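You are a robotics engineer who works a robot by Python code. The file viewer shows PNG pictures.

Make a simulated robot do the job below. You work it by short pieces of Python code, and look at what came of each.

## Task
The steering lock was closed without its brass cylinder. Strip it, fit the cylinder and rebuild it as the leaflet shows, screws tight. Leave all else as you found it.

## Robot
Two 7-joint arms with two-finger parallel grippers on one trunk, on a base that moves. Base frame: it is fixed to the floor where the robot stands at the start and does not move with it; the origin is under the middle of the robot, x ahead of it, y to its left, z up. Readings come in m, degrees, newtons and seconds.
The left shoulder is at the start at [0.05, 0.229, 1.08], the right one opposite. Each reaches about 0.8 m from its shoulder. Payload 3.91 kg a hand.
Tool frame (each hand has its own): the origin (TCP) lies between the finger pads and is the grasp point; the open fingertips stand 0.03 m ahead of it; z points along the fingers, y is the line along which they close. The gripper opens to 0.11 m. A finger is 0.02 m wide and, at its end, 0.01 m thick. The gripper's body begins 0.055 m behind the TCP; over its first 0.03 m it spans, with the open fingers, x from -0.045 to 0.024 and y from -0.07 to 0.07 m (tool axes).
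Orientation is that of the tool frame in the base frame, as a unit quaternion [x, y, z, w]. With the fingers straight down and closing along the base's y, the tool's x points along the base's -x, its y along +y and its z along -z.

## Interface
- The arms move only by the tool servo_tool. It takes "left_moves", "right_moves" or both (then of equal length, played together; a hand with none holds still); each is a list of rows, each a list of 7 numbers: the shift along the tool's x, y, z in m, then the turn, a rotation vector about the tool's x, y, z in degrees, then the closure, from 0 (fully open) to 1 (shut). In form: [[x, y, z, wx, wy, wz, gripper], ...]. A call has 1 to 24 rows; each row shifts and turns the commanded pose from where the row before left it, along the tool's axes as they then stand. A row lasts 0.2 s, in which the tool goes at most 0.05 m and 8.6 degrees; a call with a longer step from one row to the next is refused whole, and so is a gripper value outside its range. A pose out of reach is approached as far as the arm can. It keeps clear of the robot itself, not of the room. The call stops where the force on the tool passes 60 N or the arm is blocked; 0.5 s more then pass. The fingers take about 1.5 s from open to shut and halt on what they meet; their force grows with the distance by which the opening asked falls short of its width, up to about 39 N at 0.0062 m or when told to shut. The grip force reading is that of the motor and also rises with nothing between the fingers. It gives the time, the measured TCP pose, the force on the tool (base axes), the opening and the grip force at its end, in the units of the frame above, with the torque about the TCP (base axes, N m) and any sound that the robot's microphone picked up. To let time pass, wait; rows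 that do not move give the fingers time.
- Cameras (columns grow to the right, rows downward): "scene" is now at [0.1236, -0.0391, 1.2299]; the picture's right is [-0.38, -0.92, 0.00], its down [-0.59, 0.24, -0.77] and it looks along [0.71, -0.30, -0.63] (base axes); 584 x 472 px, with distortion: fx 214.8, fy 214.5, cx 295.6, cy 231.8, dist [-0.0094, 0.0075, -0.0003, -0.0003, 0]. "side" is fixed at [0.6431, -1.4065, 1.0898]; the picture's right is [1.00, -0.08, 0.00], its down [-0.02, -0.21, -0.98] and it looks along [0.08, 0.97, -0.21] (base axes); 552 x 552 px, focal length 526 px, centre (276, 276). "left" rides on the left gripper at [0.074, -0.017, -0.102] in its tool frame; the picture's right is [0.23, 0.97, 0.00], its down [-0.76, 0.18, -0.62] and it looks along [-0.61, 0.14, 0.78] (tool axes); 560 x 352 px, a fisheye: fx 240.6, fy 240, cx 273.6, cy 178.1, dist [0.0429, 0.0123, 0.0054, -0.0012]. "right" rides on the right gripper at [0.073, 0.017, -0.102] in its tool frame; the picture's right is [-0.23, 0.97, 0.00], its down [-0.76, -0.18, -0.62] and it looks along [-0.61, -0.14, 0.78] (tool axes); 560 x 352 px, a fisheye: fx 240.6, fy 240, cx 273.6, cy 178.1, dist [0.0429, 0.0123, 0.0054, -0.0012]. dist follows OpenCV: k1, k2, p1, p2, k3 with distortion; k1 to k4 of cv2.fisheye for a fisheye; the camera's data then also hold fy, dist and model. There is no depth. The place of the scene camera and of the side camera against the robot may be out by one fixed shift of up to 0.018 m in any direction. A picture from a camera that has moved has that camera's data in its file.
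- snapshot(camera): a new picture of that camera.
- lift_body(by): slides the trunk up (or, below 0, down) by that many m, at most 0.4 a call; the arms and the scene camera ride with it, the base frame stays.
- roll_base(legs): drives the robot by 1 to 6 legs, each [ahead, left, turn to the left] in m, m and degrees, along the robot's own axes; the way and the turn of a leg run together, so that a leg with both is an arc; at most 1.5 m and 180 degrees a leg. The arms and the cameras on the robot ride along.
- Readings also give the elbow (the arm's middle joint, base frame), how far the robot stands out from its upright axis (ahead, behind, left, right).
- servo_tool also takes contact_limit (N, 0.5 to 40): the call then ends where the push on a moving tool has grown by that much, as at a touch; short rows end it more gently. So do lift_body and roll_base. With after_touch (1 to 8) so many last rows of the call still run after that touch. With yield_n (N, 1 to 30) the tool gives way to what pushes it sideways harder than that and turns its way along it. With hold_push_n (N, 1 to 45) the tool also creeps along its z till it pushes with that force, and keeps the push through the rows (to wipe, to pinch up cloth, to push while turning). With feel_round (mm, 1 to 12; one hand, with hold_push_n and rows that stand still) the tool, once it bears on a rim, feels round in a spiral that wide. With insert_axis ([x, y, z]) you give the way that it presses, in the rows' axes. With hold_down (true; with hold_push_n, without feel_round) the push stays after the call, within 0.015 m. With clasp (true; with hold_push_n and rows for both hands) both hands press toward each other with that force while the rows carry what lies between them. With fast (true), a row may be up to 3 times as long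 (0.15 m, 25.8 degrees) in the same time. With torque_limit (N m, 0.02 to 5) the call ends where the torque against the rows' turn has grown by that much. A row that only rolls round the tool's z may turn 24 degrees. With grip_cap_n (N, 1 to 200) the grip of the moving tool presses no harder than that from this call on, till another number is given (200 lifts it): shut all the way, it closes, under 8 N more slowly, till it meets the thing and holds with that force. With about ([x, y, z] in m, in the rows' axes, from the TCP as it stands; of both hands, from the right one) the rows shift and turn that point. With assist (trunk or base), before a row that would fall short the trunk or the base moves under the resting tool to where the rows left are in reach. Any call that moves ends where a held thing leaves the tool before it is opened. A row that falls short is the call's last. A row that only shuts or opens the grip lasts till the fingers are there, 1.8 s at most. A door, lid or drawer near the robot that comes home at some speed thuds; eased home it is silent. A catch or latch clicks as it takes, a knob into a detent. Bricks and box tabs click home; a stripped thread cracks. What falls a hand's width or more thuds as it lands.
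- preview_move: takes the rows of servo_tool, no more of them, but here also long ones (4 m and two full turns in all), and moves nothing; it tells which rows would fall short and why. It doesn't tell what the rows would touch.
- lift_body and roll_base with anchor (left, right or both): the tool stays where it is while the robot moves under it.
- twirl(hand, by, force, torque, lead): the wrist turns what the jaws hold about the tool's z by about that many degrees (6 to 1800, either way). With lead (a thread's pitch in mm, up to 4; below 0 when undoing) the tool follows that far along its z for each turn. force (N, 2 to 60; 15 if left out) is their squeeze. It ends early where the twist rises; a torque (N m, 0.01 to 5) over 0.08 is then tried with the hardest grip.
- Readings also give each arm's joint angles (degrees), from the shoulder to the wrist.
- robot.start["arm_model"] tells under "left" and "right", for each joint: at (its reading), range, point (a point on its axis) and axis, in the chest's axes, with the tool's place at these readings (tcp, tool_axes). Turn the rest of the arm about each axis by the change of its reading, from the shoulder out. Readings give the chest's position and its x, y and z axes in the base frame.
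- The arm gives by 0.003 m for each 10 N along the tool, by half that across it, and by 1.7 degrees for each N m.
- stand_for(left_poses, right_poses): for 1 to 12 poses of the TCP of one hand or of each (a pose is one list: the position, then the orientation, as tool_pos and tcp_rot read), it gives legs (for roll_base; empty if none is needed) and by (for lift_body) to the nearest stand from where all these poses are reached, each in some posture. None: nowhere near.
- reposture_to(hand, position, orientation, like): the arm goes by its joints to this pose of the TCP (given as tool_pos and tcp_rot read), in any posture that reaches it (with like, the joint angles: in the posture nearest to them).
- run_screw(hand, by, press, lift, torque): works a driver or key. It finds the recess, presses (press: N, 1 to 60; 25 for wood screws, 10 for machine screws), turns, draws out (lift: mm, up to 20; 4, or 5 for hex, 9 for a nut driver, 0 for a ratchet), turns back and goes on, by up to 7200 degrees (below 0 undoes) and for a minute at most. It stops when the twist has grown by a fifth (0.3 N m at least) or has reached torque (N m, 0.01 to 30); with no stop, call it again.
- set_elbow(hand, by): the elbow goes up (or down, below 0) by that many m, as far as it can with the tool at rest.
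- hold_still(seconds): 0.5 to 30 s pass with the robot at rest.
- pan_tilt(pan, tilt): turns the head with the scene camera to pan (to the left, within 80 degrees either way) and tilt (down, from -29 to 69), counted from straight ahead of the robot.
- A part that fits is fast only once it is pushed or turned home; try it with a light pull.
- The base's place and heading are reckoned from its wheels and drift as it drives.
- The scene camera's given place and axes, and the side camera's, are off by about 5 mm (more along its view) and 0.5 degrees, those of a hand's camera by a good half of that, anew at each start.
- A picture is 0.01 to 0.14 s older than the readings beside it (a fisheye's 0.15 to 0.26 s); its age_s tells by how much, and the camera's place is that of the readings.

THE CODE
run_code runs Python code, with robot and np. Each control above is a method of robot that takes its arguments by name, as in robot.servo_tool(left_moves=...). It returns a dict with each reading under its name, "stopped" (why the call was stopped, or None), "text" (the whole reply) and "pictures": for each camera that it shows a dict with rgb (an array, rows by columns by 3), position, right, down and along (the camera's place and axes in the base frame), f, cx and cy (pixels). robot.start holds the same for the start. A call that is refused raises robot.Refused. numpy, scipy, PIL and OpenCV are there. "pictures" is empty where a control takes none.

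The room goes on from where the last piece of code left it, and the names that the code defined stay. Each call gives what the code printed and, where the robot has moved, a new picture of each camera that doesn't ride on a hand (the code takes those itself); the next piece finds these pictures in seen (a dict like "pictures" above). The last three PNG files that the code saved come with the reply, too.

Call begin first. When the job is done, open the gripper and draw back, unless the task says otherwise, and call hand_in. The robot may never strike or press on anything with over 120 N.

Request:
begin()

```text
The code runs in /workdir/runs/start0.
time_s: 0.0
left_tool_pos: [0.4795, 0.0087, 0.9594]
left_tcp_rot: [-0.001, 1.0, 0.0, 0.0]
left_force: [-0.1, -0.4, -0.1]
left_moment: [0.0, 0.05, -0.01]
left_opening: 0.1102
left_gripper_force: 0.0
left_joint angles: [96.1, 13.2, -85.9, 81.5, -84.9, 96.3, -111.1]
left_elbow: [0.3551, 0.2798, 1.1139]
right_tool_pos: [0.2977, -0.3774, 0.9799]
right_tcp_rot: [-0.001, 1.0, 0.0, 0.0]
right_force: [-0.5, 0.2, -0.2]
right_moment: [-0.01, 0.0, 0.01]
right_opening: 0.11
right_gripper_force: 0.0
right_joint angles: [19.0, 111.2, -10.6, 128.2, -68.3, 84.9, -148.3]
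right_elbow: [0.0325, -0.5191, 1.1885]
trunk travel left (down, up): [-0.3, 0.203]
robot x, y, heading: [-0.0, 0.0023, -0.1]
stands out: [0.526, 0.295, 0.34, 0.591]
chest position: [0.001, -0.0004, 1.0802]
chest axes: [[1.0, 0.0, 0.0], [0.0, 1.0, 0.0], [0.0, 0.0, 1.0]]
head pan, tilt: [-22.5, 39.4]
at 0 s; pictures: scene, side
```

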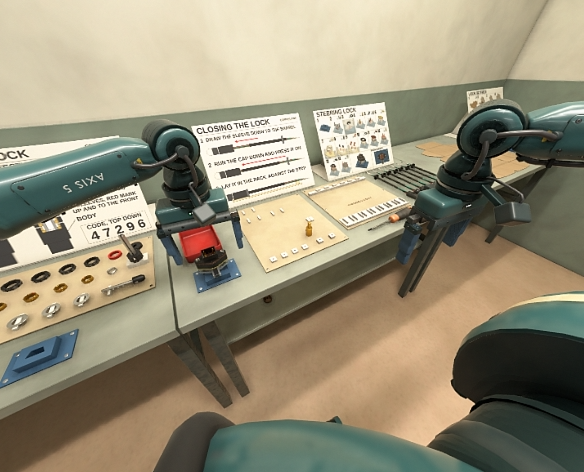

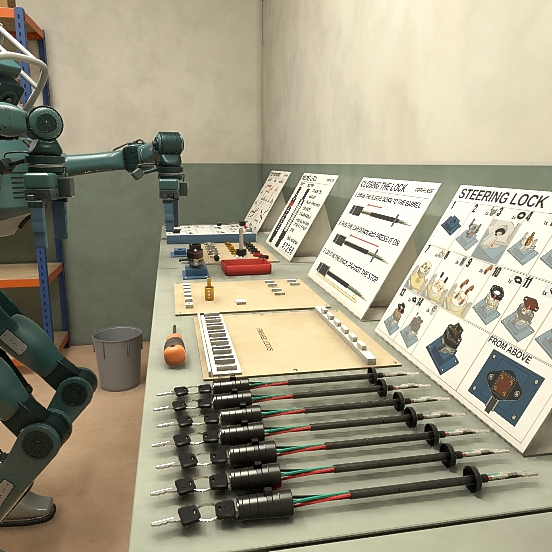

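```python
from PIL import Image
import cv2, os
print(os.getcwd())
print(robot.start.keys())
print(robot.start['arm_model'])
def save(p,name,scale=1,crop=None):
    im = p['rgb'] if isinstance(p,dict) else p
    if crop: im=im[crop[1]:crop[3],crop[0]:crop[2]]
    im=cv2.resize(np.ascontiguousarray(im),None,fx=scale,fy=scale,interpolation=cv2.INTER_CUBIC)
    Image.fromarray(im).save(name)
L=robot.snapshot(camera='left'); R=robot.snapshot(camera='right')
print(L.keys(), {k:v for k,v in L['pictures']['left'].items() if k!='rgb'})
save(L['pictures']['left'],'l.png',2); save(R['pictures']['right'],'r.png',2)
save(robot.start['pictures']['side'],'s.png',4,(350,170,552,460))
```

```text
/workdir/runs/start0
dict_keys(['stopped', 'text', 'time_s', 'left_tool_pos', 'left_tcp_rot', 'left_force', 'left_moment', 'left_opening', 'left_gripper_force', 'left_joint angles', 'left_elbow', 'right_tool_pos', 'right_tcp_rot', 'right_force', 'right_moment', 'right_opening', 'right_gripper_force', 'right_joint angles', 'right_elbow', 'trunk travel left (down, up)', 'robot x, y, heading', 'stands out', 'chest position', 'chest axes', 'head pan, tilt', 'pictures', 'arm_model'])
{'left': {'at': [96.13, 13.17, -85.93, 81.52, -84.87, 96.28, -111.1], 'range': [[-66.0, 170.0], [-23.0, 147.0], [-147.0, 147.0], [2.0, 144.0], [-164.0, 164.0], [-115.0, 115.0], [-172.0, 172.0]], 'point': [[0.05, 0.1646, 0.0], [0.05, 0.229, 0.0], [0.14, 0.2502, 0.0097], [0.3545, 0.2802, 0.0341], [0.4074, 0.1986, 0.0464], [0.4806, 0.0095, 0.0687], [0.4806, 0.0095, 0.0137]], 'axis': [[0.0, -1.0, 0.0], [-0.1068, 0.0, 0.9943], [-0.9681, -0.2278, -0.104], [0.1227, -0.0691, -0.99], [-0.3587, 0.927, -0.1091], [0.9326, 0.3609, 0.0], [0.0001, -0.0002, 1.0]], 'slides': [False, False, False, False, False, False, False], 'tcp': [0.4806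, 0.0095, -0.1213], 'tool_axes': [[-1.0, -0.001, 0.0001], [-0.001, 1.0, 0.0002], [-0.0001, 0.0002, -1.0]]}, 'right': {'at': [19.03, 111.25, -10.62, 128.24, -68.35, 84.95, -148.3], 'range': [[-66.0, 170.0], [-23.0, 147.0], [-147.0, 147.0], [2.0, 144.0], [-164.0, 164.0], [-115.0, 115.0], [-172.0, 172.0]], 'point': [[0.05, -0.1646, 0.0], [0.05, -0.229, 0.0], [0.039, -0.3157, 0.0319], [0.0331, -0.5193, 0.1094], [0.1247, -0.4844, 0.1083], [0.2975, -0.3774, 0.0903], [0.2975, -0.3774, 0.0353]], 'axis': [[0.0, -1.0, 0.0], [-0.9453, 0.0, -0.3261], [-0.1182, -0.932, 0.3426], [-0.1245, 0.3562, 0.9261], [0.8469, 0.5245, -0.0879], [-0.5264, 0.8502, 0.0007], [-0.0002, 0.0007, -1.0]], 'slides': [False, False, False, False, False, False, False], 'tcp': [0.2974, -0.3773, -0.0997], 'tool_axes': [[-1.0, -0.0012, 0.0002], [-0.0012, 1.0, 0.0007], [-0.0002, 0.0007, -1.0]]}}
dict_keys(['stopped', 'text', 'taken', 'pictures']) {'position': array([ 0.4068, -0.0077,  1.0608]), 'right': array([-2.272e-01,  9.738e-01, -5.000e-04]), 'down': array([0.7609, 0.1778, 0.6241]), 'along': array([ 0.6079,  0.1414, -0.7814]), 'f': 240.6, 'cx': 273.6, 'cy': 178.1, 'fy': 240.0, 'dist': array([ 0.0429,  0.0123,  0.0054, -0.0012]), 'model': 'fisheye', 'age_s': 0.177}
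at 0 s; pictures: l.png, r.png, s.png
```

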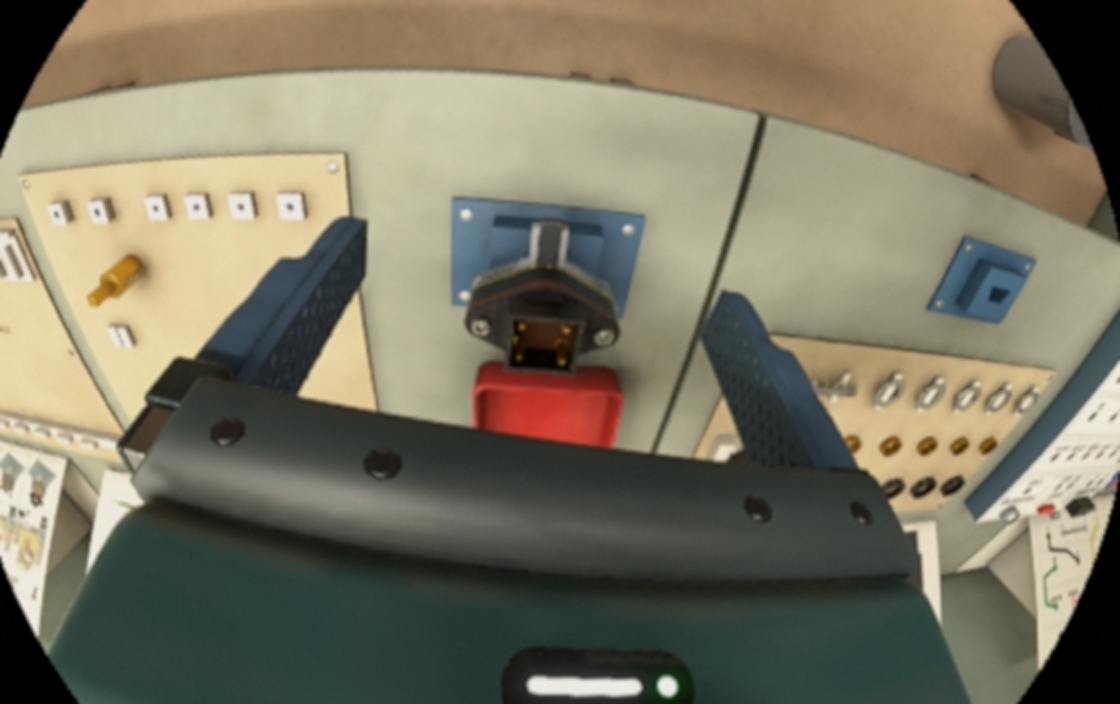

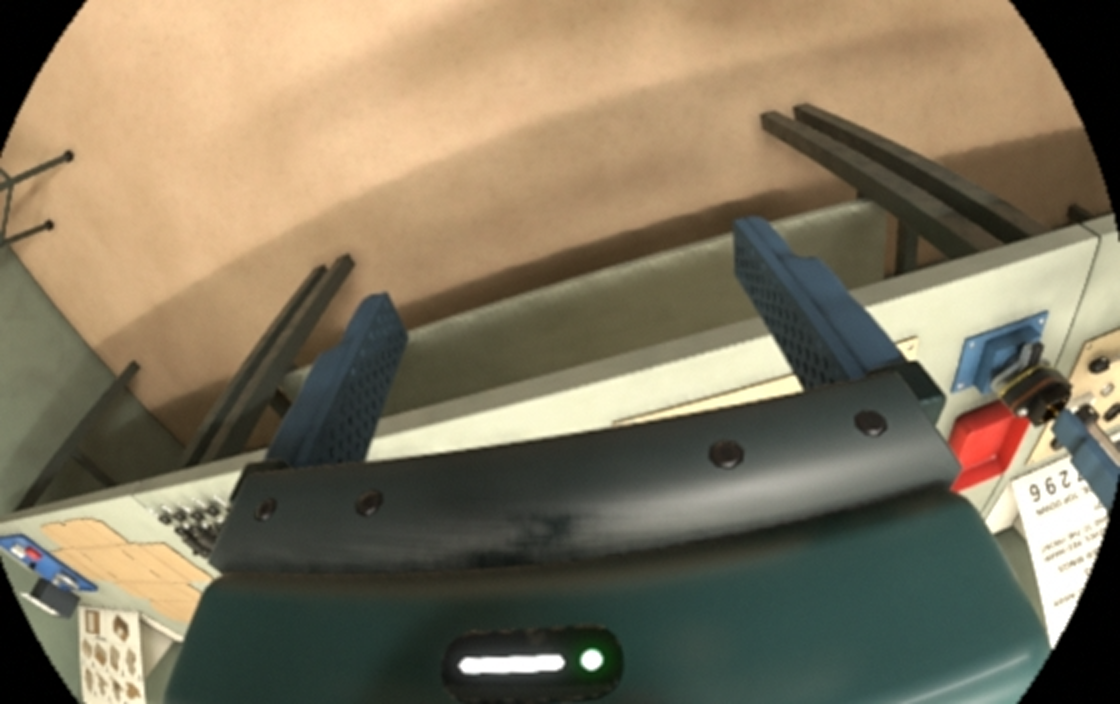

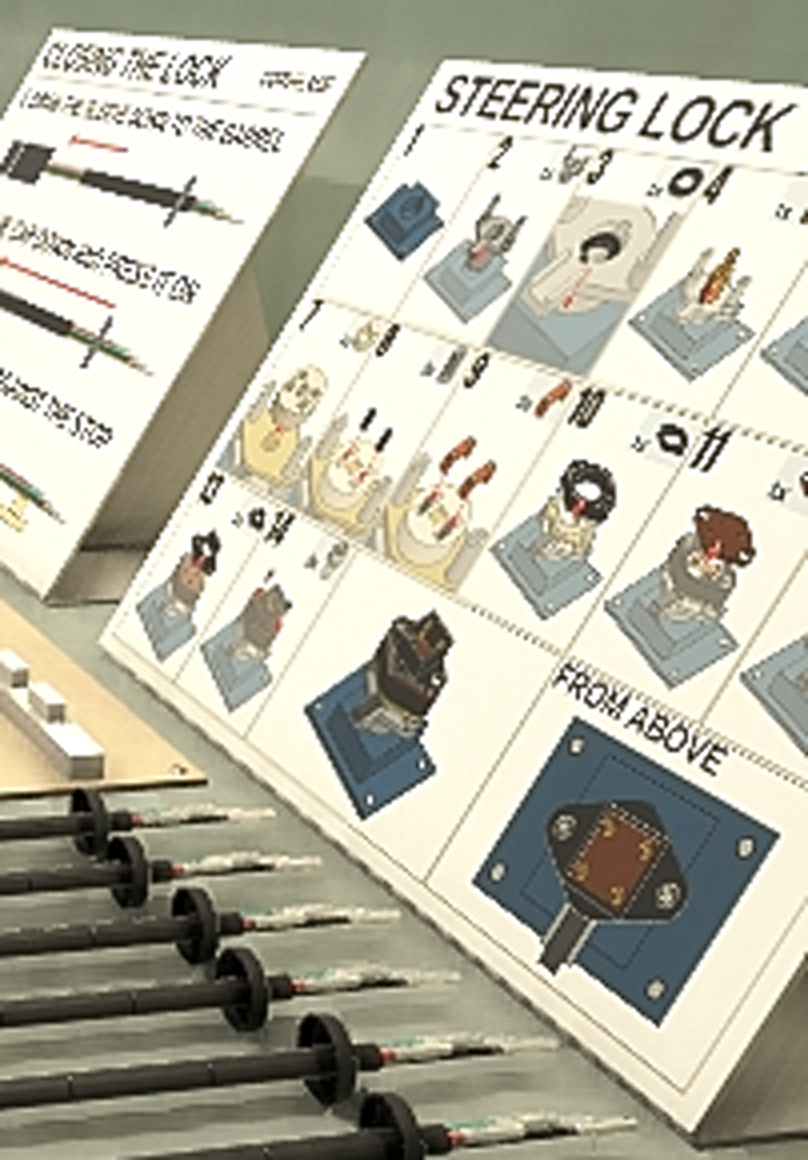

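```python
import time
from scipy.spatial.transform import Rotation as Rot
np.set_printoptions(precision=4,suppress=True,linewidth=150)
def ray(p,u,v):
    K=np.array([[p['f'],0,p['cx']],[0,p.get('fy',p['f']),p['cy']],[0,0,1.]])
    pt=np.array([[[u,v]]],float)
    if p.get('model')=='fisheye':
        x=(u-p['cx'])/p['f']; y=(v-p['cy'])/p['fy']; td=np.hypot(x,y); th=td; k=p['dist']
        for i in range(20):
            th=td/(1+k[0]*th**2+k[1]*th**4+k[2]*th**6+k[3]*th**8)
        s=np.sin(th)/max(td,1e-9); d=np.array([x*s,y*s,np.cos(th)])
    elif p.get('dist') is not None:
        n=cv2.undistortPoints(pt,K,np.array(p['dist'],float))[0,0]; d=np.array([n[0],n[1],1])
    else: d=np.array([(u-p['cx'])/p['f'],(v-p['cy'])/p['f'],1])
    w=d[0]*np.array(p['right'])+d[1]*np.array(p['down'])+d[2]*np.array(p['along'])
    return np.array(p['position'],float), w/np.linalg.norm(w)
def proj(p,P):
    P=np.asarray(P,float); sh=P.shape[:-1]; P=P.reshape(-1,3)-np.array(p['position'])
    x=P@np.array(p['right']); y=P@np.array(p['down']); z=P@np.array(p['along'])
    if p.get('model')=='fisheye':
        r=np.hypot(x,y); th=np.arctan2(r,z); k=p['dist']
        td=th*(1+k[0]*th**2+k[1]*th**4+k[2]*th**6+k[3]*th**8); s=td/np.maximum(r,1e-12)
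        u=p['f']*x*s+p['cx']; v=p['fy']*y*s+p['cy']
    else:
        a=x/z;b=y/z
        if p.get('dist') is not None:
            k=p['dist']; r2=a*a+b*b; q=1+k[0]*r2+k[1]*r2*r2+k[4]*r2**3
            a,b=a*q+2*k[2]*a*b+k[3]*(r2+2*a*a), b*q+k[2]*(r2+2*b*b)+2*k[3]*a*b
        u=p['f']*a+p['cx']; v=p.get('fy',p['f'])*b+p['cy']
    return np.stack([u,v],-1).reshape(sh+(2,))
def tri(obs):
    A=np.zeros((3,3));b=np.zeros(3);rs=[]
    for p,u,v in obs:
        o,d=ray(p,u,v);M=np.eye(3)-np.outer(d,d);A+=M;b+=M@o;rs.append((o,M))
    X=np.linalg.solve(A,b)
    return X,np.array([np.linalg.norm(M@(X-o)) for o,M in rs])
def onz(p,u,v,z):
    o,d=ray(p,u,v); return o+d*(z-o[2])/d[2]
S0=robot.start['pictures']['scene']; D0=robot.start['pictures']['side']; L0=L['pictures']['left']; R0=R['pictures']['right']
print('leaflet TL',tri([(S0,313,111),(D0,461,185)]))
print('leaflet BL',tri([(S0,328,181),(D0,375,331)]))
print('cyl top',tri([(S0,309,221),(D0,209,277),(L0,47,150)]))
print('plate',tri([(S0,197,293),(L0,322,107)]))
print('driver',tri([(S0,395,217),(D0,175,352)]))
for u,v in [(384,102),(394,163)]:
    o,d=ray(S0,u,v);print(o,d)
save(S0,'sc.png',4,(170,90,460,310))
save(D0,'s.png',5,(150,220,350,390))
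```

```text
leaflet TL (array([ 1.0427, -0.4994,  1.0488]), array([0.0015, 0.0015]))
leaflet BL (array([ 0.8953, -0.5179,  0.7903]), array([0.0017, 0.0017]))
cyl top (array([ 0.5913, -0.2783,  0.8442]), array([0.002 , 0.0044, 0.0052]))
plate (array([0.496 , 0.0676, 0.7913]), array([0.0048, 0.0048]))
driver (array([ 0.5511, -0.5957,  0.792 ]), array([0.0059, 0.0059]))
[ 0.1236 -0.0391  1.2299] [ 0.7352 -0.6646 -0.1333]
[ 0.1236 -0.0391  1.2299] [ 0.6341 -0.6961 -0.3366]
at 0 s; pictures: sc.png, s.png
```

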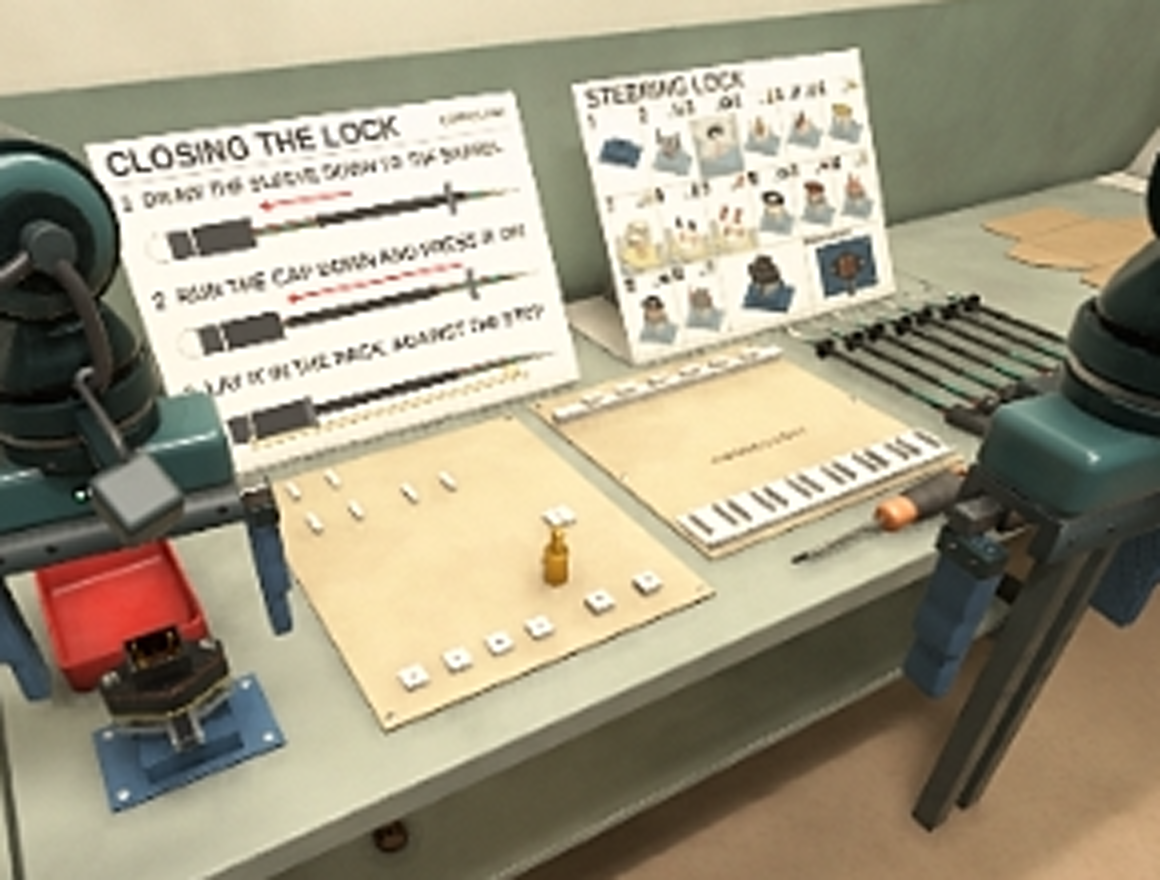

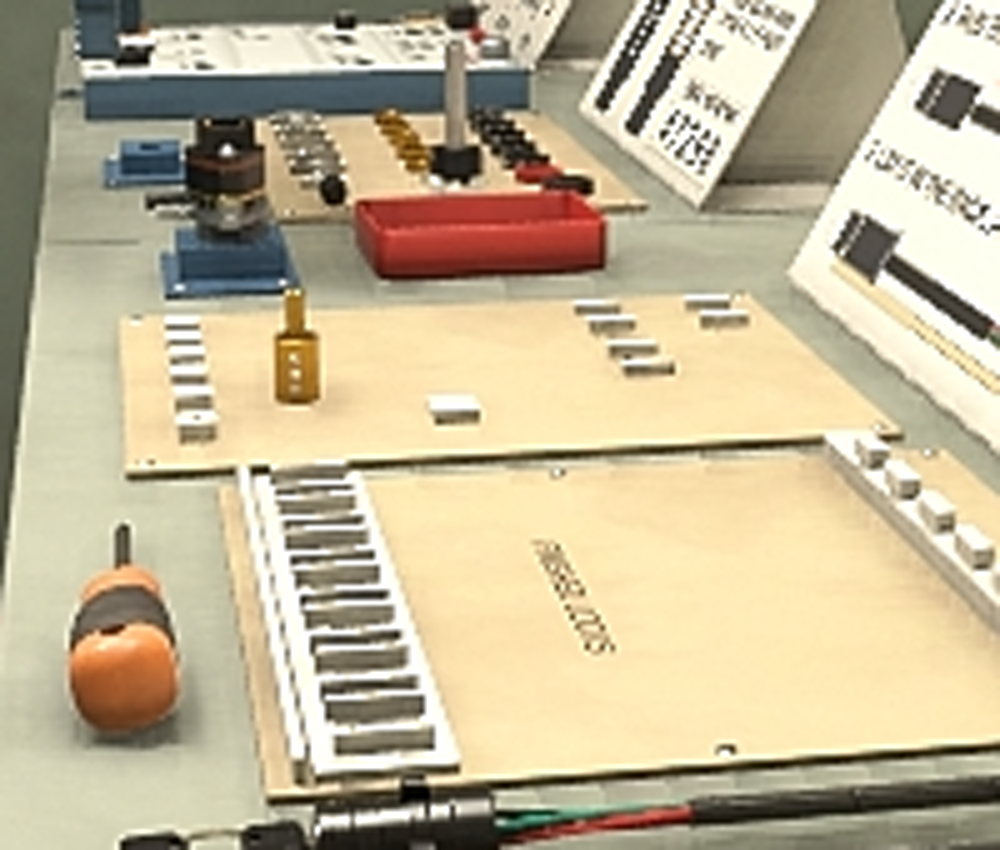

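```python
st=dict(robot.start)
def upd(r):
    global last
    last=r
    for k,v in r.items():
        if k not in('pictures','text','stopped'): st[k]=v
    return r
def pos(h): return np.array(st[h+'_tool_pos'],float)
def rot(h): return Rot.from_quat(st[h+'_tcp_rot'])
grip={'left':0.,'right':0.}
def Rdown(yaw=0,pitch=0,roll=0):
    # yaw about base z; pitch: fingers tilt toward tool -x
    return Rot.from_euler('z',yaw,degrees=True)*Rot.from_quat([0,1,0,0])*Rot.from_euler('y',-pitch,degrees=True)*Rot.from_euler('x',roll,degrees=True)
def mkrows(p0,R0,p1,R1,g,step=0.04,astep=8):
    dp=np.array(p1)-p0; rv=(R0.inv()*R1).as_rotvec()
    n=int(max(1,np.ceil(np.linalg.norm(dp)/step),np.ceil(np.degrees(np.linalg.norm(rv))/astep)))
    rows=[]
    for i in range(n):
        Ri=R0*Rot.from_rotvec(rv*i/n)
        rows.append([*Ri.inv().apply(dp/n),*np.degrees(rv/n),g])
    return [[float(x) for x in r] for r in rows]
def rep(h,r=None):
    r=r or last
    e=(Rot.from_quat([0,1,0,0])*rot(h).inv()).inv().as_euler('xyz',degrees=True)
    print(h,'p',pos(h),'e',e.round(1),'F',st[h+'_force'],'M',st[h+'_moment'],'op',st[h+'_opening'],'gf',st[h+'_gripper_force'],'stop',r.get('stopped'), ('snd '+str(r['sound'])) if 'sound' in r else '')
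def goto(h,p=None,R=None,g=None,step=0.04,astep=8,v=True,**kw):
    if g is not None: grip[h]=g
    p=pos(h) if p is None else np.array(p,float); R=rot(h) if R is None else R
    rows=mkrows(pos(h),rot(h),p,R,grip[h],step,astep)
    for i in range(0,len(rows),24):
        r=upd(robot.servo_tool(**{h+'_moves':rows[i:i+24]},**kw))
        if r['stopped']: break
    if v: rep(h)
    return r
def prev(h,p,R):
    rows=mkrows(pos(h),rot(h),p,R,grip[h],0.2,30)
    r=robot.preview_move(**{h+'_moves':rows}); print(r['text'])
def snap(c):
    return robot.snapshot(camera=c)['pictures'][c]
r=goto('left',pos('left')+[-0.06,0.06,0.05],Rdown())
print(r['text'])
r=upd(robot.roll_base(legs=[[0.06,-0.45,0]])); print(r['text'])
```

```text
left p [0.4206 0.07   1.0091] e [-0.1  0.   0.1] F [0.0, -1.0, -0.5] M [0.0, 0.04, 0.0] op 0.1102 gf 0.0 stop None 
time_s: 1.1
left_tool_pos: [0.4206, 0.07, 1.0091]
left_tcp_rot: [-0.001, 1.0, -0.001, 0.0]
left_force: [0.0, -1.0, -0.5]
left_moment: [0.0, 0.04, 0.0]
left_opening: 0.1102
left_gripper_force: 0.0
left_joint angles: [100.3, 26.5, -80.9, 100.7, -78.2, 101.4, -103.8]
left_elbow: [0.3338, 0.3482, 1.133]
right_tool_pos: [0.2979, -0.3775, 0.9798]
right_tcp_rot: [-0.001, 1.0, 0.001, 0.0]
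right_force: [-0.6, -0.2, 0.4]
right_moment: [-0.01, 0.02, -0.01]
right_opening: 0.11
right_gripper_force: 0.0
right_joint angles: [19.1, 111.2, -10.6, 128.2, -68.3, 84.9, -148.3]
right_elbow: [0.0325, -0.5191, 1.1885]
left joints allow a turn about the tool's z of: [70.0, -310.0]
trunk travel left (down, up): [-0.3, 0.203]
robot x, y, heading: [-0.0, 0.0023, -0.1]
stands out: [0.466, 0.295, 0.41, 0.591]
chest position: [0.0011, -0.0005, 1.0802]
chest axes: [[1.0, 0.0, -0.0002], [0.0, 1.0, 0.0002], [0.0002, -0.0002, 1.0]]
head pan, tilt: [-22.5, 39.4]
time_s: 5.4
left_tool_pos: [0.4833, -0.3793, 1.0076]
left_tcp_rot: [0.002, 1.0, 0.0, 0.001]
left_force: [-0.6, -0.3, 0.7]
left_moment: [-0.03, -0.01, -0.01]
left_opening: 0.1102
left_gripper_force: 0.0
left_joint angles: [100.3, 26.4, -81.0, 100.5, -78.2, 101.5, -103.9]
left_elbow: [0.3959, -0.0986, 1.1326]
right_tool_pos: [0.3585, -0.8256, 0.9808]
right_tcp_rot: [0.0, 1.0, 0.001, 0.0]
right_force: [0.2, 0.3, -0.7]
right_moment: [-0.02, 0.0, 0.0]
right_opening: 0.11
right_gripper_force: 0.2
right_joint angles: [19.0, 111.2, -10.6, 128.2, -68.3, 84.9, -148.3]
right_elbow: [0.0914, -0.964, 1.1915]
trunk travel left (down, up): [-0.3, 0.203]
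robot x, y, heading: [0.0575, -0.4439, -0.1]
stands out: [0.466, 0.295, 0.409, 0.592]
chest position: [0.0625, -0.4455, 1.0789]
chest axes: [[1.0, -0.0038, -0.0004], [0.0038, 1.0, 0.0003], [0.0004, -0.0003, 1.0]]
head pan, tilt: [-22.5, 39.4]
at 5 s; pictures: scene, side
```

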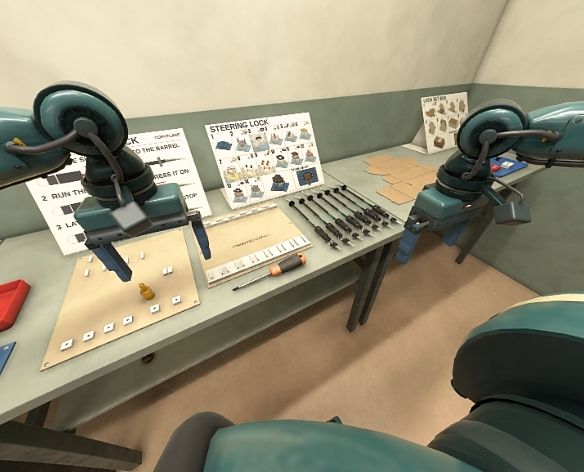

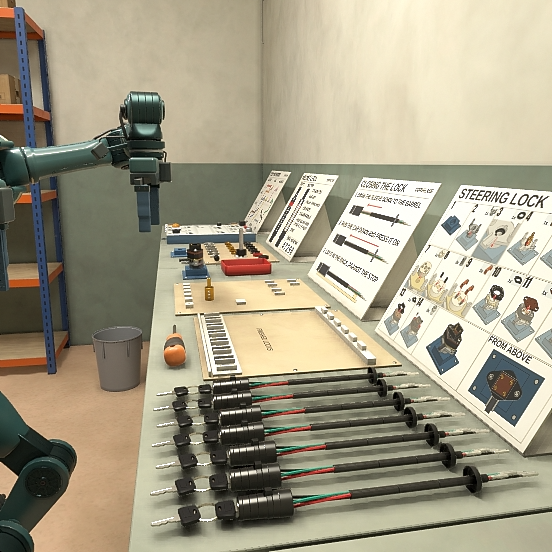

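```python
S1=seen['scene']
TL=tri([(S0,313,111),(D0,461,185),(S1,205,125)]);BL=tri([(S0,328,181),(D0,375,331),(S1,229,210)]);BR=tri([(S0,394,163),(D0,524,453),(S1,324,183)]);TR=tri([(S0,384,102),(S1,310,112)])
print(TL,BL,BR,TR,sep='\n')
for x,z,pt in [(0.78,1.0,40),(0.85,0.98,45),(0.92,1.0,50),(0.85,0.87,40)]:
    prev('right',[x,-0.7,z],Rdown(0,pt))
print(Rdown(0,40).as_matrix())
```

```text
(array([ 1.0426, -0.5045,  1.0481]), array([0.005 , 0.0022, 0.005 ]))
(array([ 0.8948, -0.5169,  0.7895]), array([0.0027, 0.001 , 0.0019]))
(array([ 0.9392, -0.937 ,  0.7951]), array([0.0021, 0.0012, 0.0012]))
(array([ 1.13  , -0.9496,  1.0443]), array([0.0031, 0.0031]))
every row is in reach
every row is in reach
right hand would fall short: row 3 (row 3: joint 7 at its end (1 is at the shoulder); short by 0.074 m and 6.0 degrees; no clear posture reaches the last pose from here; it does with the base 0.1 m ahead and 0.0 to the left; with assist the robot looks for a place from which the rows are in reach)
right hand would fall short: row 3 (row 3: joint 7 at its end (1 is at the shoulder); short by 0.013 m and 1.0 degrees; no clear posture reaches the last pose from here; it does with the base 0.1 m ahead and 0.0 to the left; with assist the robot looks for a place from which the rows are in reach)
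[[-0.766   0.      0.6428]
 [ 0.      1.      0.    ]
 [-0.6428  0.     -0.766 ]]
at 5 s; pictures: scene, side
```

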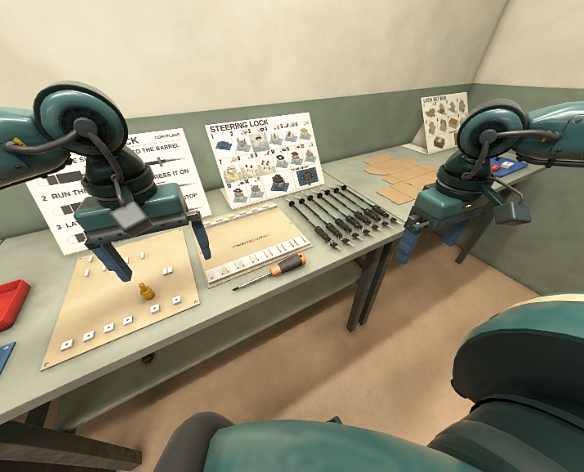

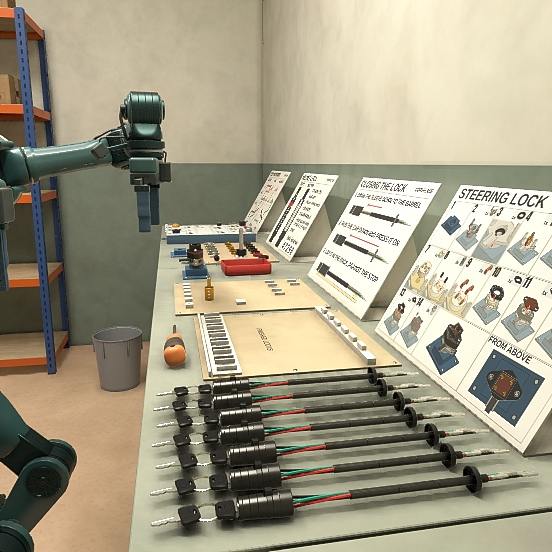

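```python
goto('right',[0.55,-0.75,1.02],Rdown(0,20))
goto('right',[0.82,-0.74,0.98],Rdown(5,42))
print(st['right_joint angles'])
P=snap('right'); save(P,'r.png',2)
lo=TL[0]; lu=(BR[0]-BL[0]); lu[2]=0; lu/=np.linalg.norm(lu); lv=BL[0]-TL[0]; lv-=lu*(lv@lu); lv/=np.linalg.norm(lv)
def rect(p,o,u,v,w,h,res):
    a,b=np.meshgrid(np.arange(0,w,res),np.arange(0,h,res))
    X=o+a[...,None]*u+b[...,None]*v
    uv=proj(p,X).astype(np.float32)
    return cv2.remap(p['rgb'],uv[...,0],uv[...,1],cv2.INTER_CUBIC)
save(rect(P,lo-0.01*lu-0.01*lv,lu,lv,0.46,0.32,0.0004),'rect.png')
```

```text
right p [ 0.5499 -0.7493  1.0192] e [  0.  -20.   -0.2] F [-0.2, -0.5, 0.3] M [0.0, 0.01, 0.01] op 0.11 gf 0.1 stop None 
right p [ 0.763  -0.743   0.9904] e [  0.  -37.5   3.9] F [-0.3, 0.0, 0.2] M [0.02, 0.02, 0.02] op 0.11 gf 0.1 stop None 
[-65.6, 147.3, 52.5, 61.3, -73.5, 44.9, -158.5]
at 9 s; pictures: scene, side, r.png, rect.png
```

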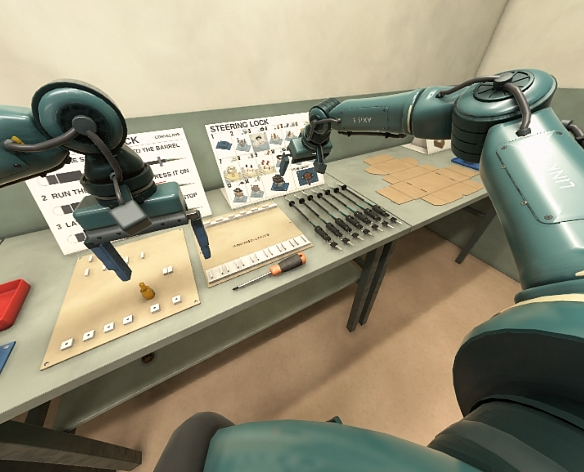

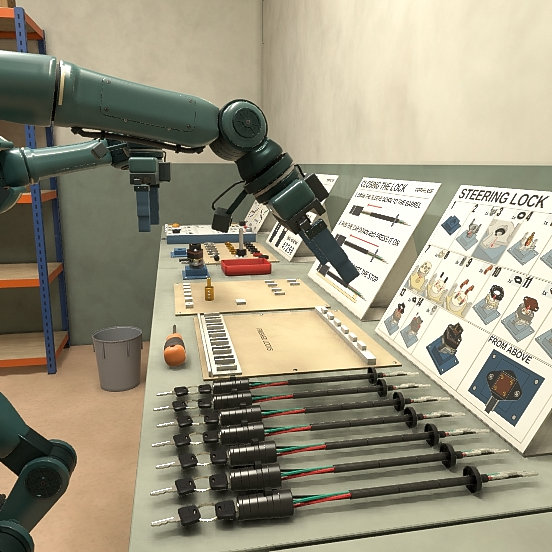

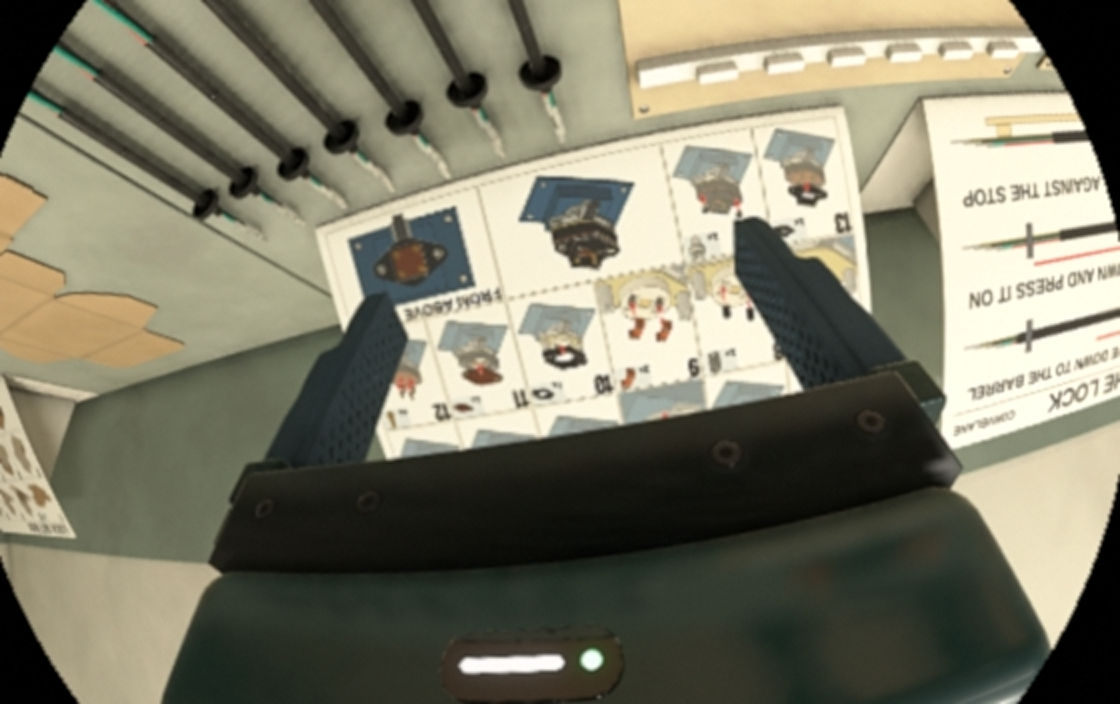

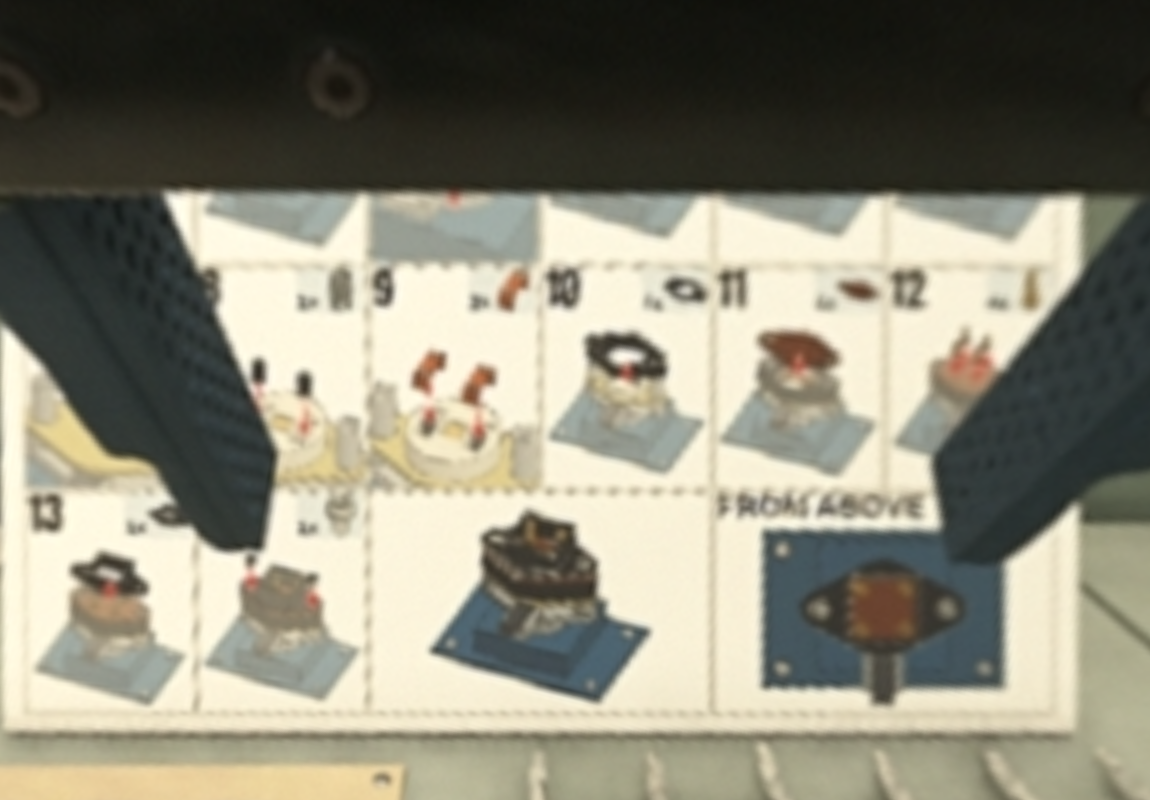

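```python
from scipy.optimize import least_squares
AM=robot.start['arm_model']
def chest():
    return np.array(st['chest position']), np.array(st['chest axes']).T
def fk(h,q,allp=False):
    m=AM[h]; Rm=np.eye(3); t=np.zeros(3); pts=[]
    for i in range(7):
        a=np.array(m['axis'][i]);a=a/np.linalg.norm(a);p=np.array(m['point'][i])
        pts.append(Rm@p+t)
        Ri=Rot.from_rotvec(a*np.radians(q[i]-m['at'][i])).as_matrix()
        t=t+Rm@(p-Ri@p); Rm=Rm@Ri
    c,C=chest()
    P=c+C@(Rm@np.array(m['tcp'])+t); Rr=C@Rm@np.array(m['tool_axes']).T
    if allp: return P,Rr,np.array([c+C@x for x in pts])
    return P,Rr
for h in('left','right'):
    P_,R_=fk(h,st[h+'_joint angles']);print(P_-pos(h),np.degrees((Rot.from_matrix(R_).inv()*rot(h)).magnitude()))
def ik(h,p,R,q0=None,w=0.0005):
    rg=np.array(AM[h]['range']); q0=np.array(st[h+'_joint angles'] if q0 is None else q0,float)
    mid=rg.mean(1);half=(rg[:,1]-rg[:,0])/2
    def f(q):
        P_,R_=fk(h,q)
        return np.r_[(P_-p)*10,(Rot.from_matrix(R_)*R.inv()).as_rotvec()*2,0.02*((q-mid)/half)**3]
    s=least_squares(f,np.clip(q0,rg[:,0]+3,rg[:,1]-3),bounds=(rg[:,0]+2,rg[:,1]-2),x_scale=30)
    return s.x, np.linalg.norm(s.fun[:3])/10, np.degrees(np.linalg.norm(s.fun[3:6])/2)
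def iks(h,p,R,n=10):
    rg=np.array(AM[h]['range']);out=[]
    rs=np.random.RandomState(0)
    for i in range(n):
        q,e,a=ik(h,np.array(p),R,None if i==0 else rs.uniform(rg[:,0],rg[:,1]))
        if e<0.003 and a<1 and not any(np.abs(q-o).max()<10 for o in out):
            out.append(q); print(q.round(0),'elbow',fk(h,q,True)[2][3].round(3))
    if not out: print('none',e,a)
    return out
for p,pt in [([0.86,-0.7,0.95],45),([0.90,-0.7,0.97],55),([0.93,-0.7,0.98],65)]:
    print(p,pt);iks('right',p,Rdown(5,pt))
```

```text
[ 0.0006 -0.0004 -0.0002] 0.05878788741305205
[-0.0007  0.0014 -0.0021] 0.08528890782370575
[0.86, -0.7, 0.95] 45
none 0.003783224340689821 0.7317056851118523
[0.9, -0.7, 0.97] 55
none 0.0191348262464827 2.7945582495242416
[0.93, -0.7, 0.98] 65
none 0.03397186472289291 3.263164217275886
at 9 s; pictures: none, as the robot has not moved
```

```python
S2=seen['scene']
for u,v in [(2,419),(150,345),(300,272),(385,232)]: print(onz(S2,u,v,0.787))
for u,v in [(2,410),(180,327),(400,220)]: print(onz(S0,u,v,0.787))
for u,v in [(130,550),(146,370),(158,260)]: print(onz(D0,u,v,0.787))
for y in(-0.25,-0.1,0.1):
    o,d=ray(D0,98,385);print('knee',o+d*(y-o[1])/d[1])
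```

```text
[ 0.4335 -0.0967  0.787 ]
[ 0.4663 -0.2924  0.787 ]
[ 0.5221 -0.6399  0.787 ]
[ 0.5682 -0.9609  0.787 ]
[0.3862 0.3594 0.787 ]
[0.4222 0.1016 0.787 ]
[ 0.5429 -0.6073  0.787 ]
[ 0.5566 -1.0363  0.787 ]
[ 0.5106 -0.6637  0.787 ]
[0.4078 0.2252 0.787 ]
knee [ 0.3266 -0.25    0.5853]
knee [ 0.2856 -0.1     0.5199]
knee [0.2309 0.1    0.4327]
at 9 s; pictures: none, as the robot has not moved
```

```python
goto('right',[0.6,-0.72,1.02],Rdown(0,30)); print(st['right_joint angles'])
r=upd(robot.roll_base(legs=[[0.065,-0.05,6]])); print(r['stopped'],st['robot x, y, heading'],st['stands out'])
for p,pt in [([0.86,-0.7,0.9],45),([0.90,-0.7,0.95],55),([0.93,-0.7,0.98],65),([0.95,-0.6,0.98],65),([0.95,-0.82,0.98],65)]:
    print(p,pt);iks('right',p,Rdown(5,pt),6)
```

```text
right p [ 0.5986 -0.7202  1.018 ] e [ -0.  -30.1   0. ] F [0.2, -0.2, -0.2] M [-0.02, -0.04, -0.02] op 0.11 gf 0.1 stop None 
[-42.1, 131.8, 45.1, 103.9, -84.9, 56.8, -130.8]
None [0.1295, -0.4917, 5.6] [0.562, 0.295, 0.409, 0.525]
[0.86, -0.7, 0.9] 45
[  91.   38. -100.   68. -117.   45. -135.] elbow [ 0.473 -0.868  1.079]
[ 63. -21.  49.  68. 150.  68. 147.] elbow [ 0.46  -0.594  0.96 ]
[108. -20. 134.  68. 103.  32. 114.] elbow [ 0.477 -0.597  1.158]
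[0.9, -0.7, 0.95] 55
[ 72.  32. -57.  62.  41. -52.  30.] elbow [ 0.477 -0.839  1.006]
[ 72. -21.  59.  62. 148.  57. 141.] elbow [ 0.475 -0.594  1.001]
[107. -19. 129.  62. 113.  31. 110.] elbow [ 0.481 -0.604  1.153]
[  94.   35. -102.   62. -120.   37. -133.] elbow [ 0.481 -0.853  1.093]
[0.93, -0.7, 0.98] 65
[ 72.  28. -53.  56.  33. -42.  29.] elbow [ 0.483 -0.823  1.004]
[ 81. -21.  74.  56. 149.  44. 130.] elbow [ 0.484 -0.595  1.037]
[  94.   32. -103.   56. -130.   29. -125.] elbow [ 0.487 -0.839  1.094]
[0.95, -0.6, 0.98] 65
[ 79.  14. -64.  40.  30. -39.  39.] elbow [ 0.507 -0.742  1.033]
[ 77. -21.  56.  40. 140.  36. 158.] elbow [ 0.481 -0.593  1.025]
[ 99. -21. 124.  40. 102.  17. 134.] elbow [ 0.484 -0.593  1.115]
[  93.   15. -106.   40. -127.   30. -123.] elbow [ 0.51  -0.747  1.093]
[0.95, -0.82, 0.98] 65
[ 73.  31. -41.  38.  52. -36.  -3.] elbow [ 0.481 -0.836  1.016]
[ 104.   29. -145.   38.  -23.    9.  158.] elbow [ 0.486 -0.829  1.131]
[ 95.  -0. 113.  38. 129.  36. 109.] elbow [ 0.511 -0.704  1.102]
[  92.   36. -100.   39.  -91.   20. -170.] elbow [ 0.479 -0.857  1.083]
at 12 s; pictures: scene, side
```

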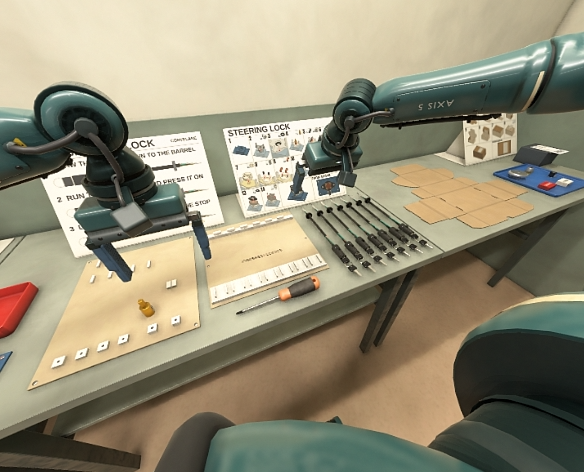

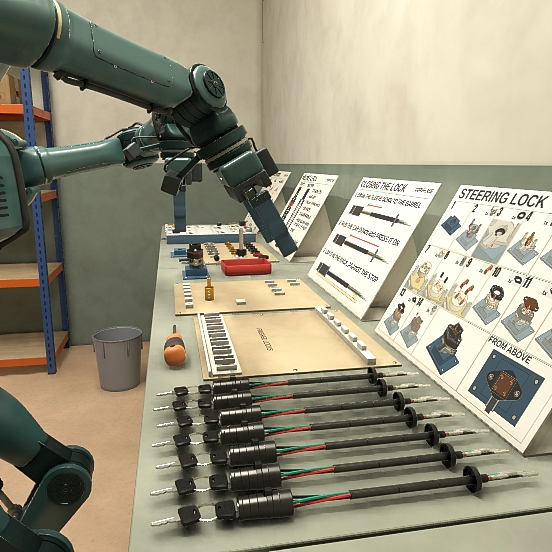

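```python
def repo(h,p,R,like=None):
    kw={} if like is None else {'like':[float(x) for x in like]}
    r=upd(robot.reposture_to(hand=h,position=[float(x) for x in p],orientation=[float(x) for x in R.as_quat()],**kw)); rep(h); print(st[h+'_joint angles']); return r
q,e,a=ik('right',np.array([0.72,-0.7,1.06]),Rdown(5,45),[91,50,-100,100,-110,60,-130]);print(q,e,a)
repo('right',[0.72,-0.7,1.06],Rdown(5,45),q)
ln=np.cross(lv,lu); 
if ln[0]>0: ln=-ln
print(lo,lu,lv,ln)
goto('right',[0.87,-0.68,0.96],Rdown(5,52)); print(st['right_joint angles'],(pos('right')-lo)@ln)
P=snap('right'); save(P,'r.png',2)
save(rect(P,lo-0.01*lu-0.01*lv,lu,lv,0.46,0.32,0.0004),'rect.png')
```

```text
[ 108.0165   56.2944  -91.7958  105.4181 -112.093    71.5434 -126.3313] 1.2271700461089332e-06 0.0013890037382494403
right p [ 0.72   -0.7001  1.0593] e [  0.2 -45.    4.6] F [-0.1, 0.0, 0.3] M [0.01, 0.02, 0.02] op 0.11 gf 0.0 stop None 
[106.3, 56.3, -89.5, 105.4, -112.5, 72.6, -126.5]
[ 1.0426 -0.5045  1.0481] [ 0.1052 -0.9945  0.    ] [-0.4948 -0.0523 -0.8674] [-0.8626 -0.0912  0.4975]
right p [ 0.8695 -0.6804  0.9606] e [ -0.3 -52.    5.2] F [-0.4, 0.5, -0.1] M [-0.01, -0.01, -0.01] op 0.11 gf 0.2 stop None 
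[91.3, 38.1, -92.6, 71.3, -124.6, 48.0, -131.6] 0.12183733327908278
at 18 s; pictures: scene, side, r.png, rect.png
```

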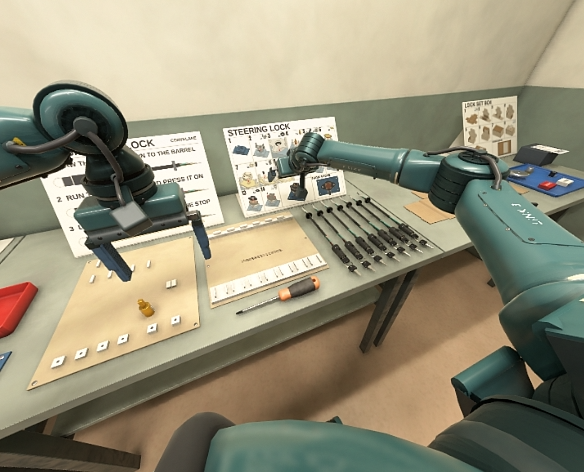

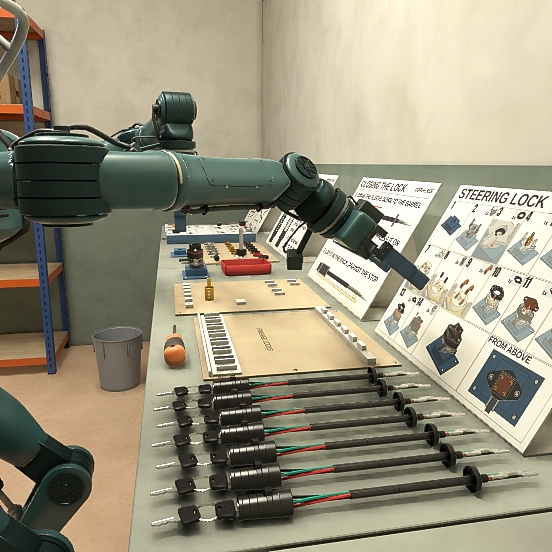

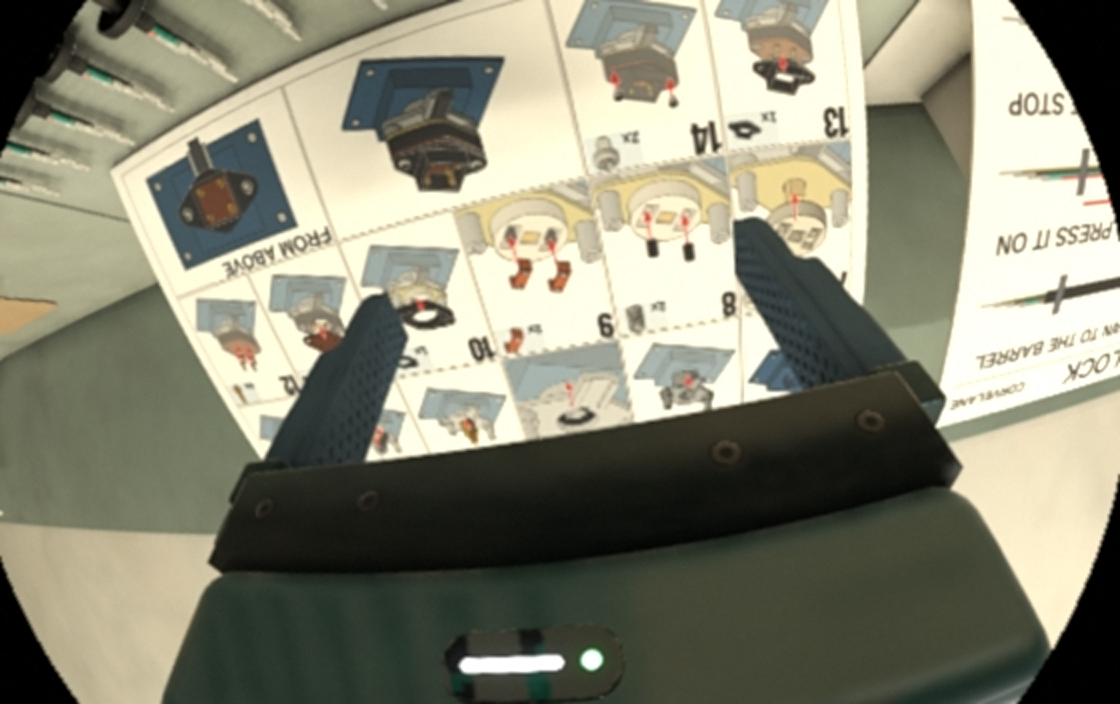

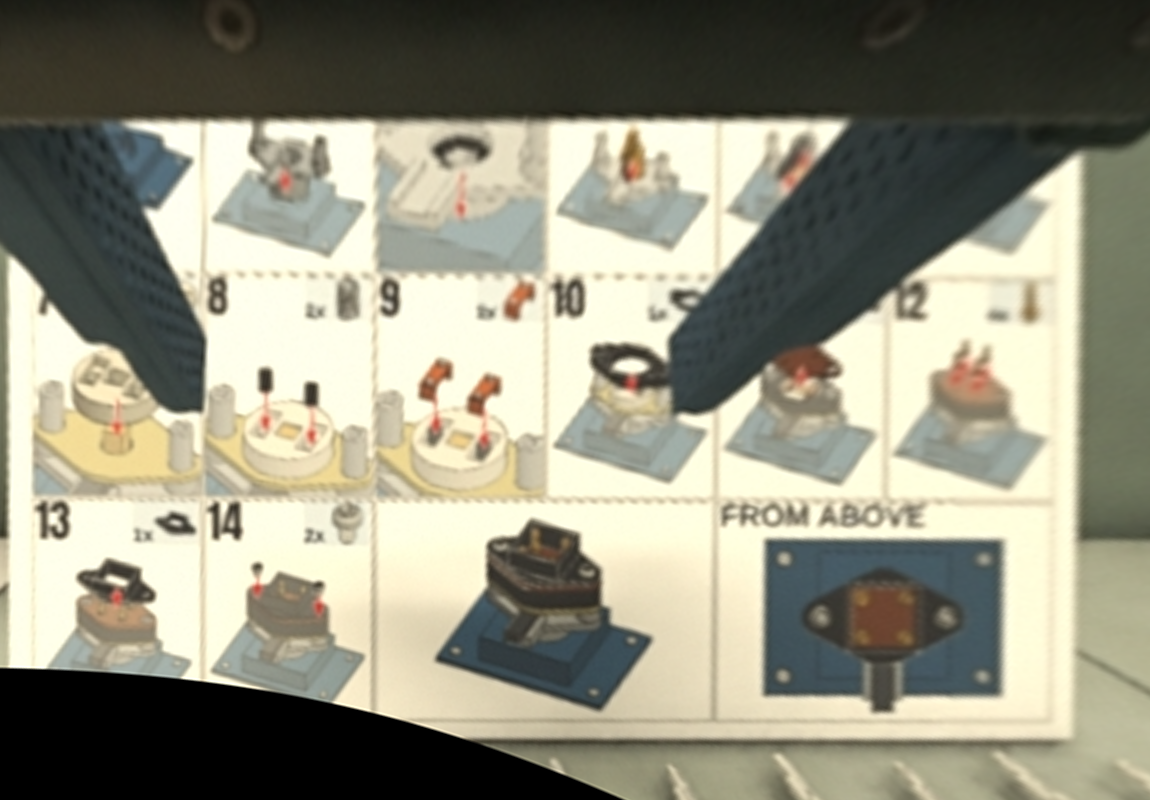

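```python
def leafview(a,b,pt=52,dist=0.06):
    R_=Rdown(6,pt); T=lo+a*lu+b*lv
    vd=R_.apply([-0.34,-0.1,0.94]); off=R_.apply([0.073,0.017,-0.102])
    # tcp = T - d*vd - off ; (tcp-lo).ln = dist
    d=-(dist+off@ln)/(vd@ln)
    return T-d*vd-off,R_
LP={}
for i,(a,b) in enumerate([(0.10,0.07),(0.215,0.07),(0.33,0.07),(0.33,0.155),(0.215,0.155),(0.10,0.155)]):
    p,R_=leafview(a,b,56 if b<0.1 else 52); print(p)
    r=goto('right',p,R_)
    LP[i]=snap('right')
    if r['stopped']: break
row1=np.hstack([rect(LP[i],lo+a*lu+0.02*lv,lu,lv,0.145,0.095,0.00022) for i,a in [(0,0.0),(1,0.138),(2,0.275)]])
row2=np.hstack([rect(LP[i],lo+a*lu+0.10*lv,lu,lv,0.145,0.095,0.00022) for i,a in [(5,0.0),(4,0.138),(3,0.275)]])
save(row1,'row1.png');save(row2,'row2.png')
```

```text
[ 0.9758 -0.6117  1.0331]
right p [ 0.9611 -0.6203  1.0233] e [  0.6 -55.4   5.5] F [0.1, -0.3, -0.6] M [0.04, 0.02, -0.01] op 0.11 gf 0.0 stop None 
[ 0.9879 -0.7261  1.0331]
right p [ 0.9627 -0.6292  1.0253] e [  0.4 -55.5   5.6] F [-0.4, -0.1, 0.0] M [0.01, -0.03, -0.03] op 0.11 gf 0.0 stop None 
[ 0.9999 -0.8404  1.0331]
right p [ 0.9648 -0.6536  1.0243] e [  0.4 -56.1   5.9] F [-0.3, -0.4, 0.5] M [0.01, 0.02, 0.02] op 0.11 gf 0.1 stop None 
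[ 0.9598 -0.8445  0.9627]
right p [ 0.9628 -0.7068  1.0087] e [ -0.2 -55.    6. ] F [0.6, 0.2, 0.0] M [-0.01, 0.0, 0.0] op 0.11 gf 0.0 stop None 
[ 0.9477 -0.7302  0.9627]
right p [ 0.9466 -0.7316  0.9617] e [ -0.1 -52.    5.9] F [0.2, 0.5, 0.1] M [0.01, -0.01, 0.01] op 0.11 gf 0.1 stop None 
[ 0.9356 -0.6158  0.9627]
right p [ 0.9353 -0.6146  0.962 ] e [  0.  -51.9   5.7] F [-0.6, 0.8, -0.3] M [0.03, -0.03, -0.02] op 0.11 gf 0.1 stop None
at 24 s; pictures: scene, side, row1.png, row2.png
```

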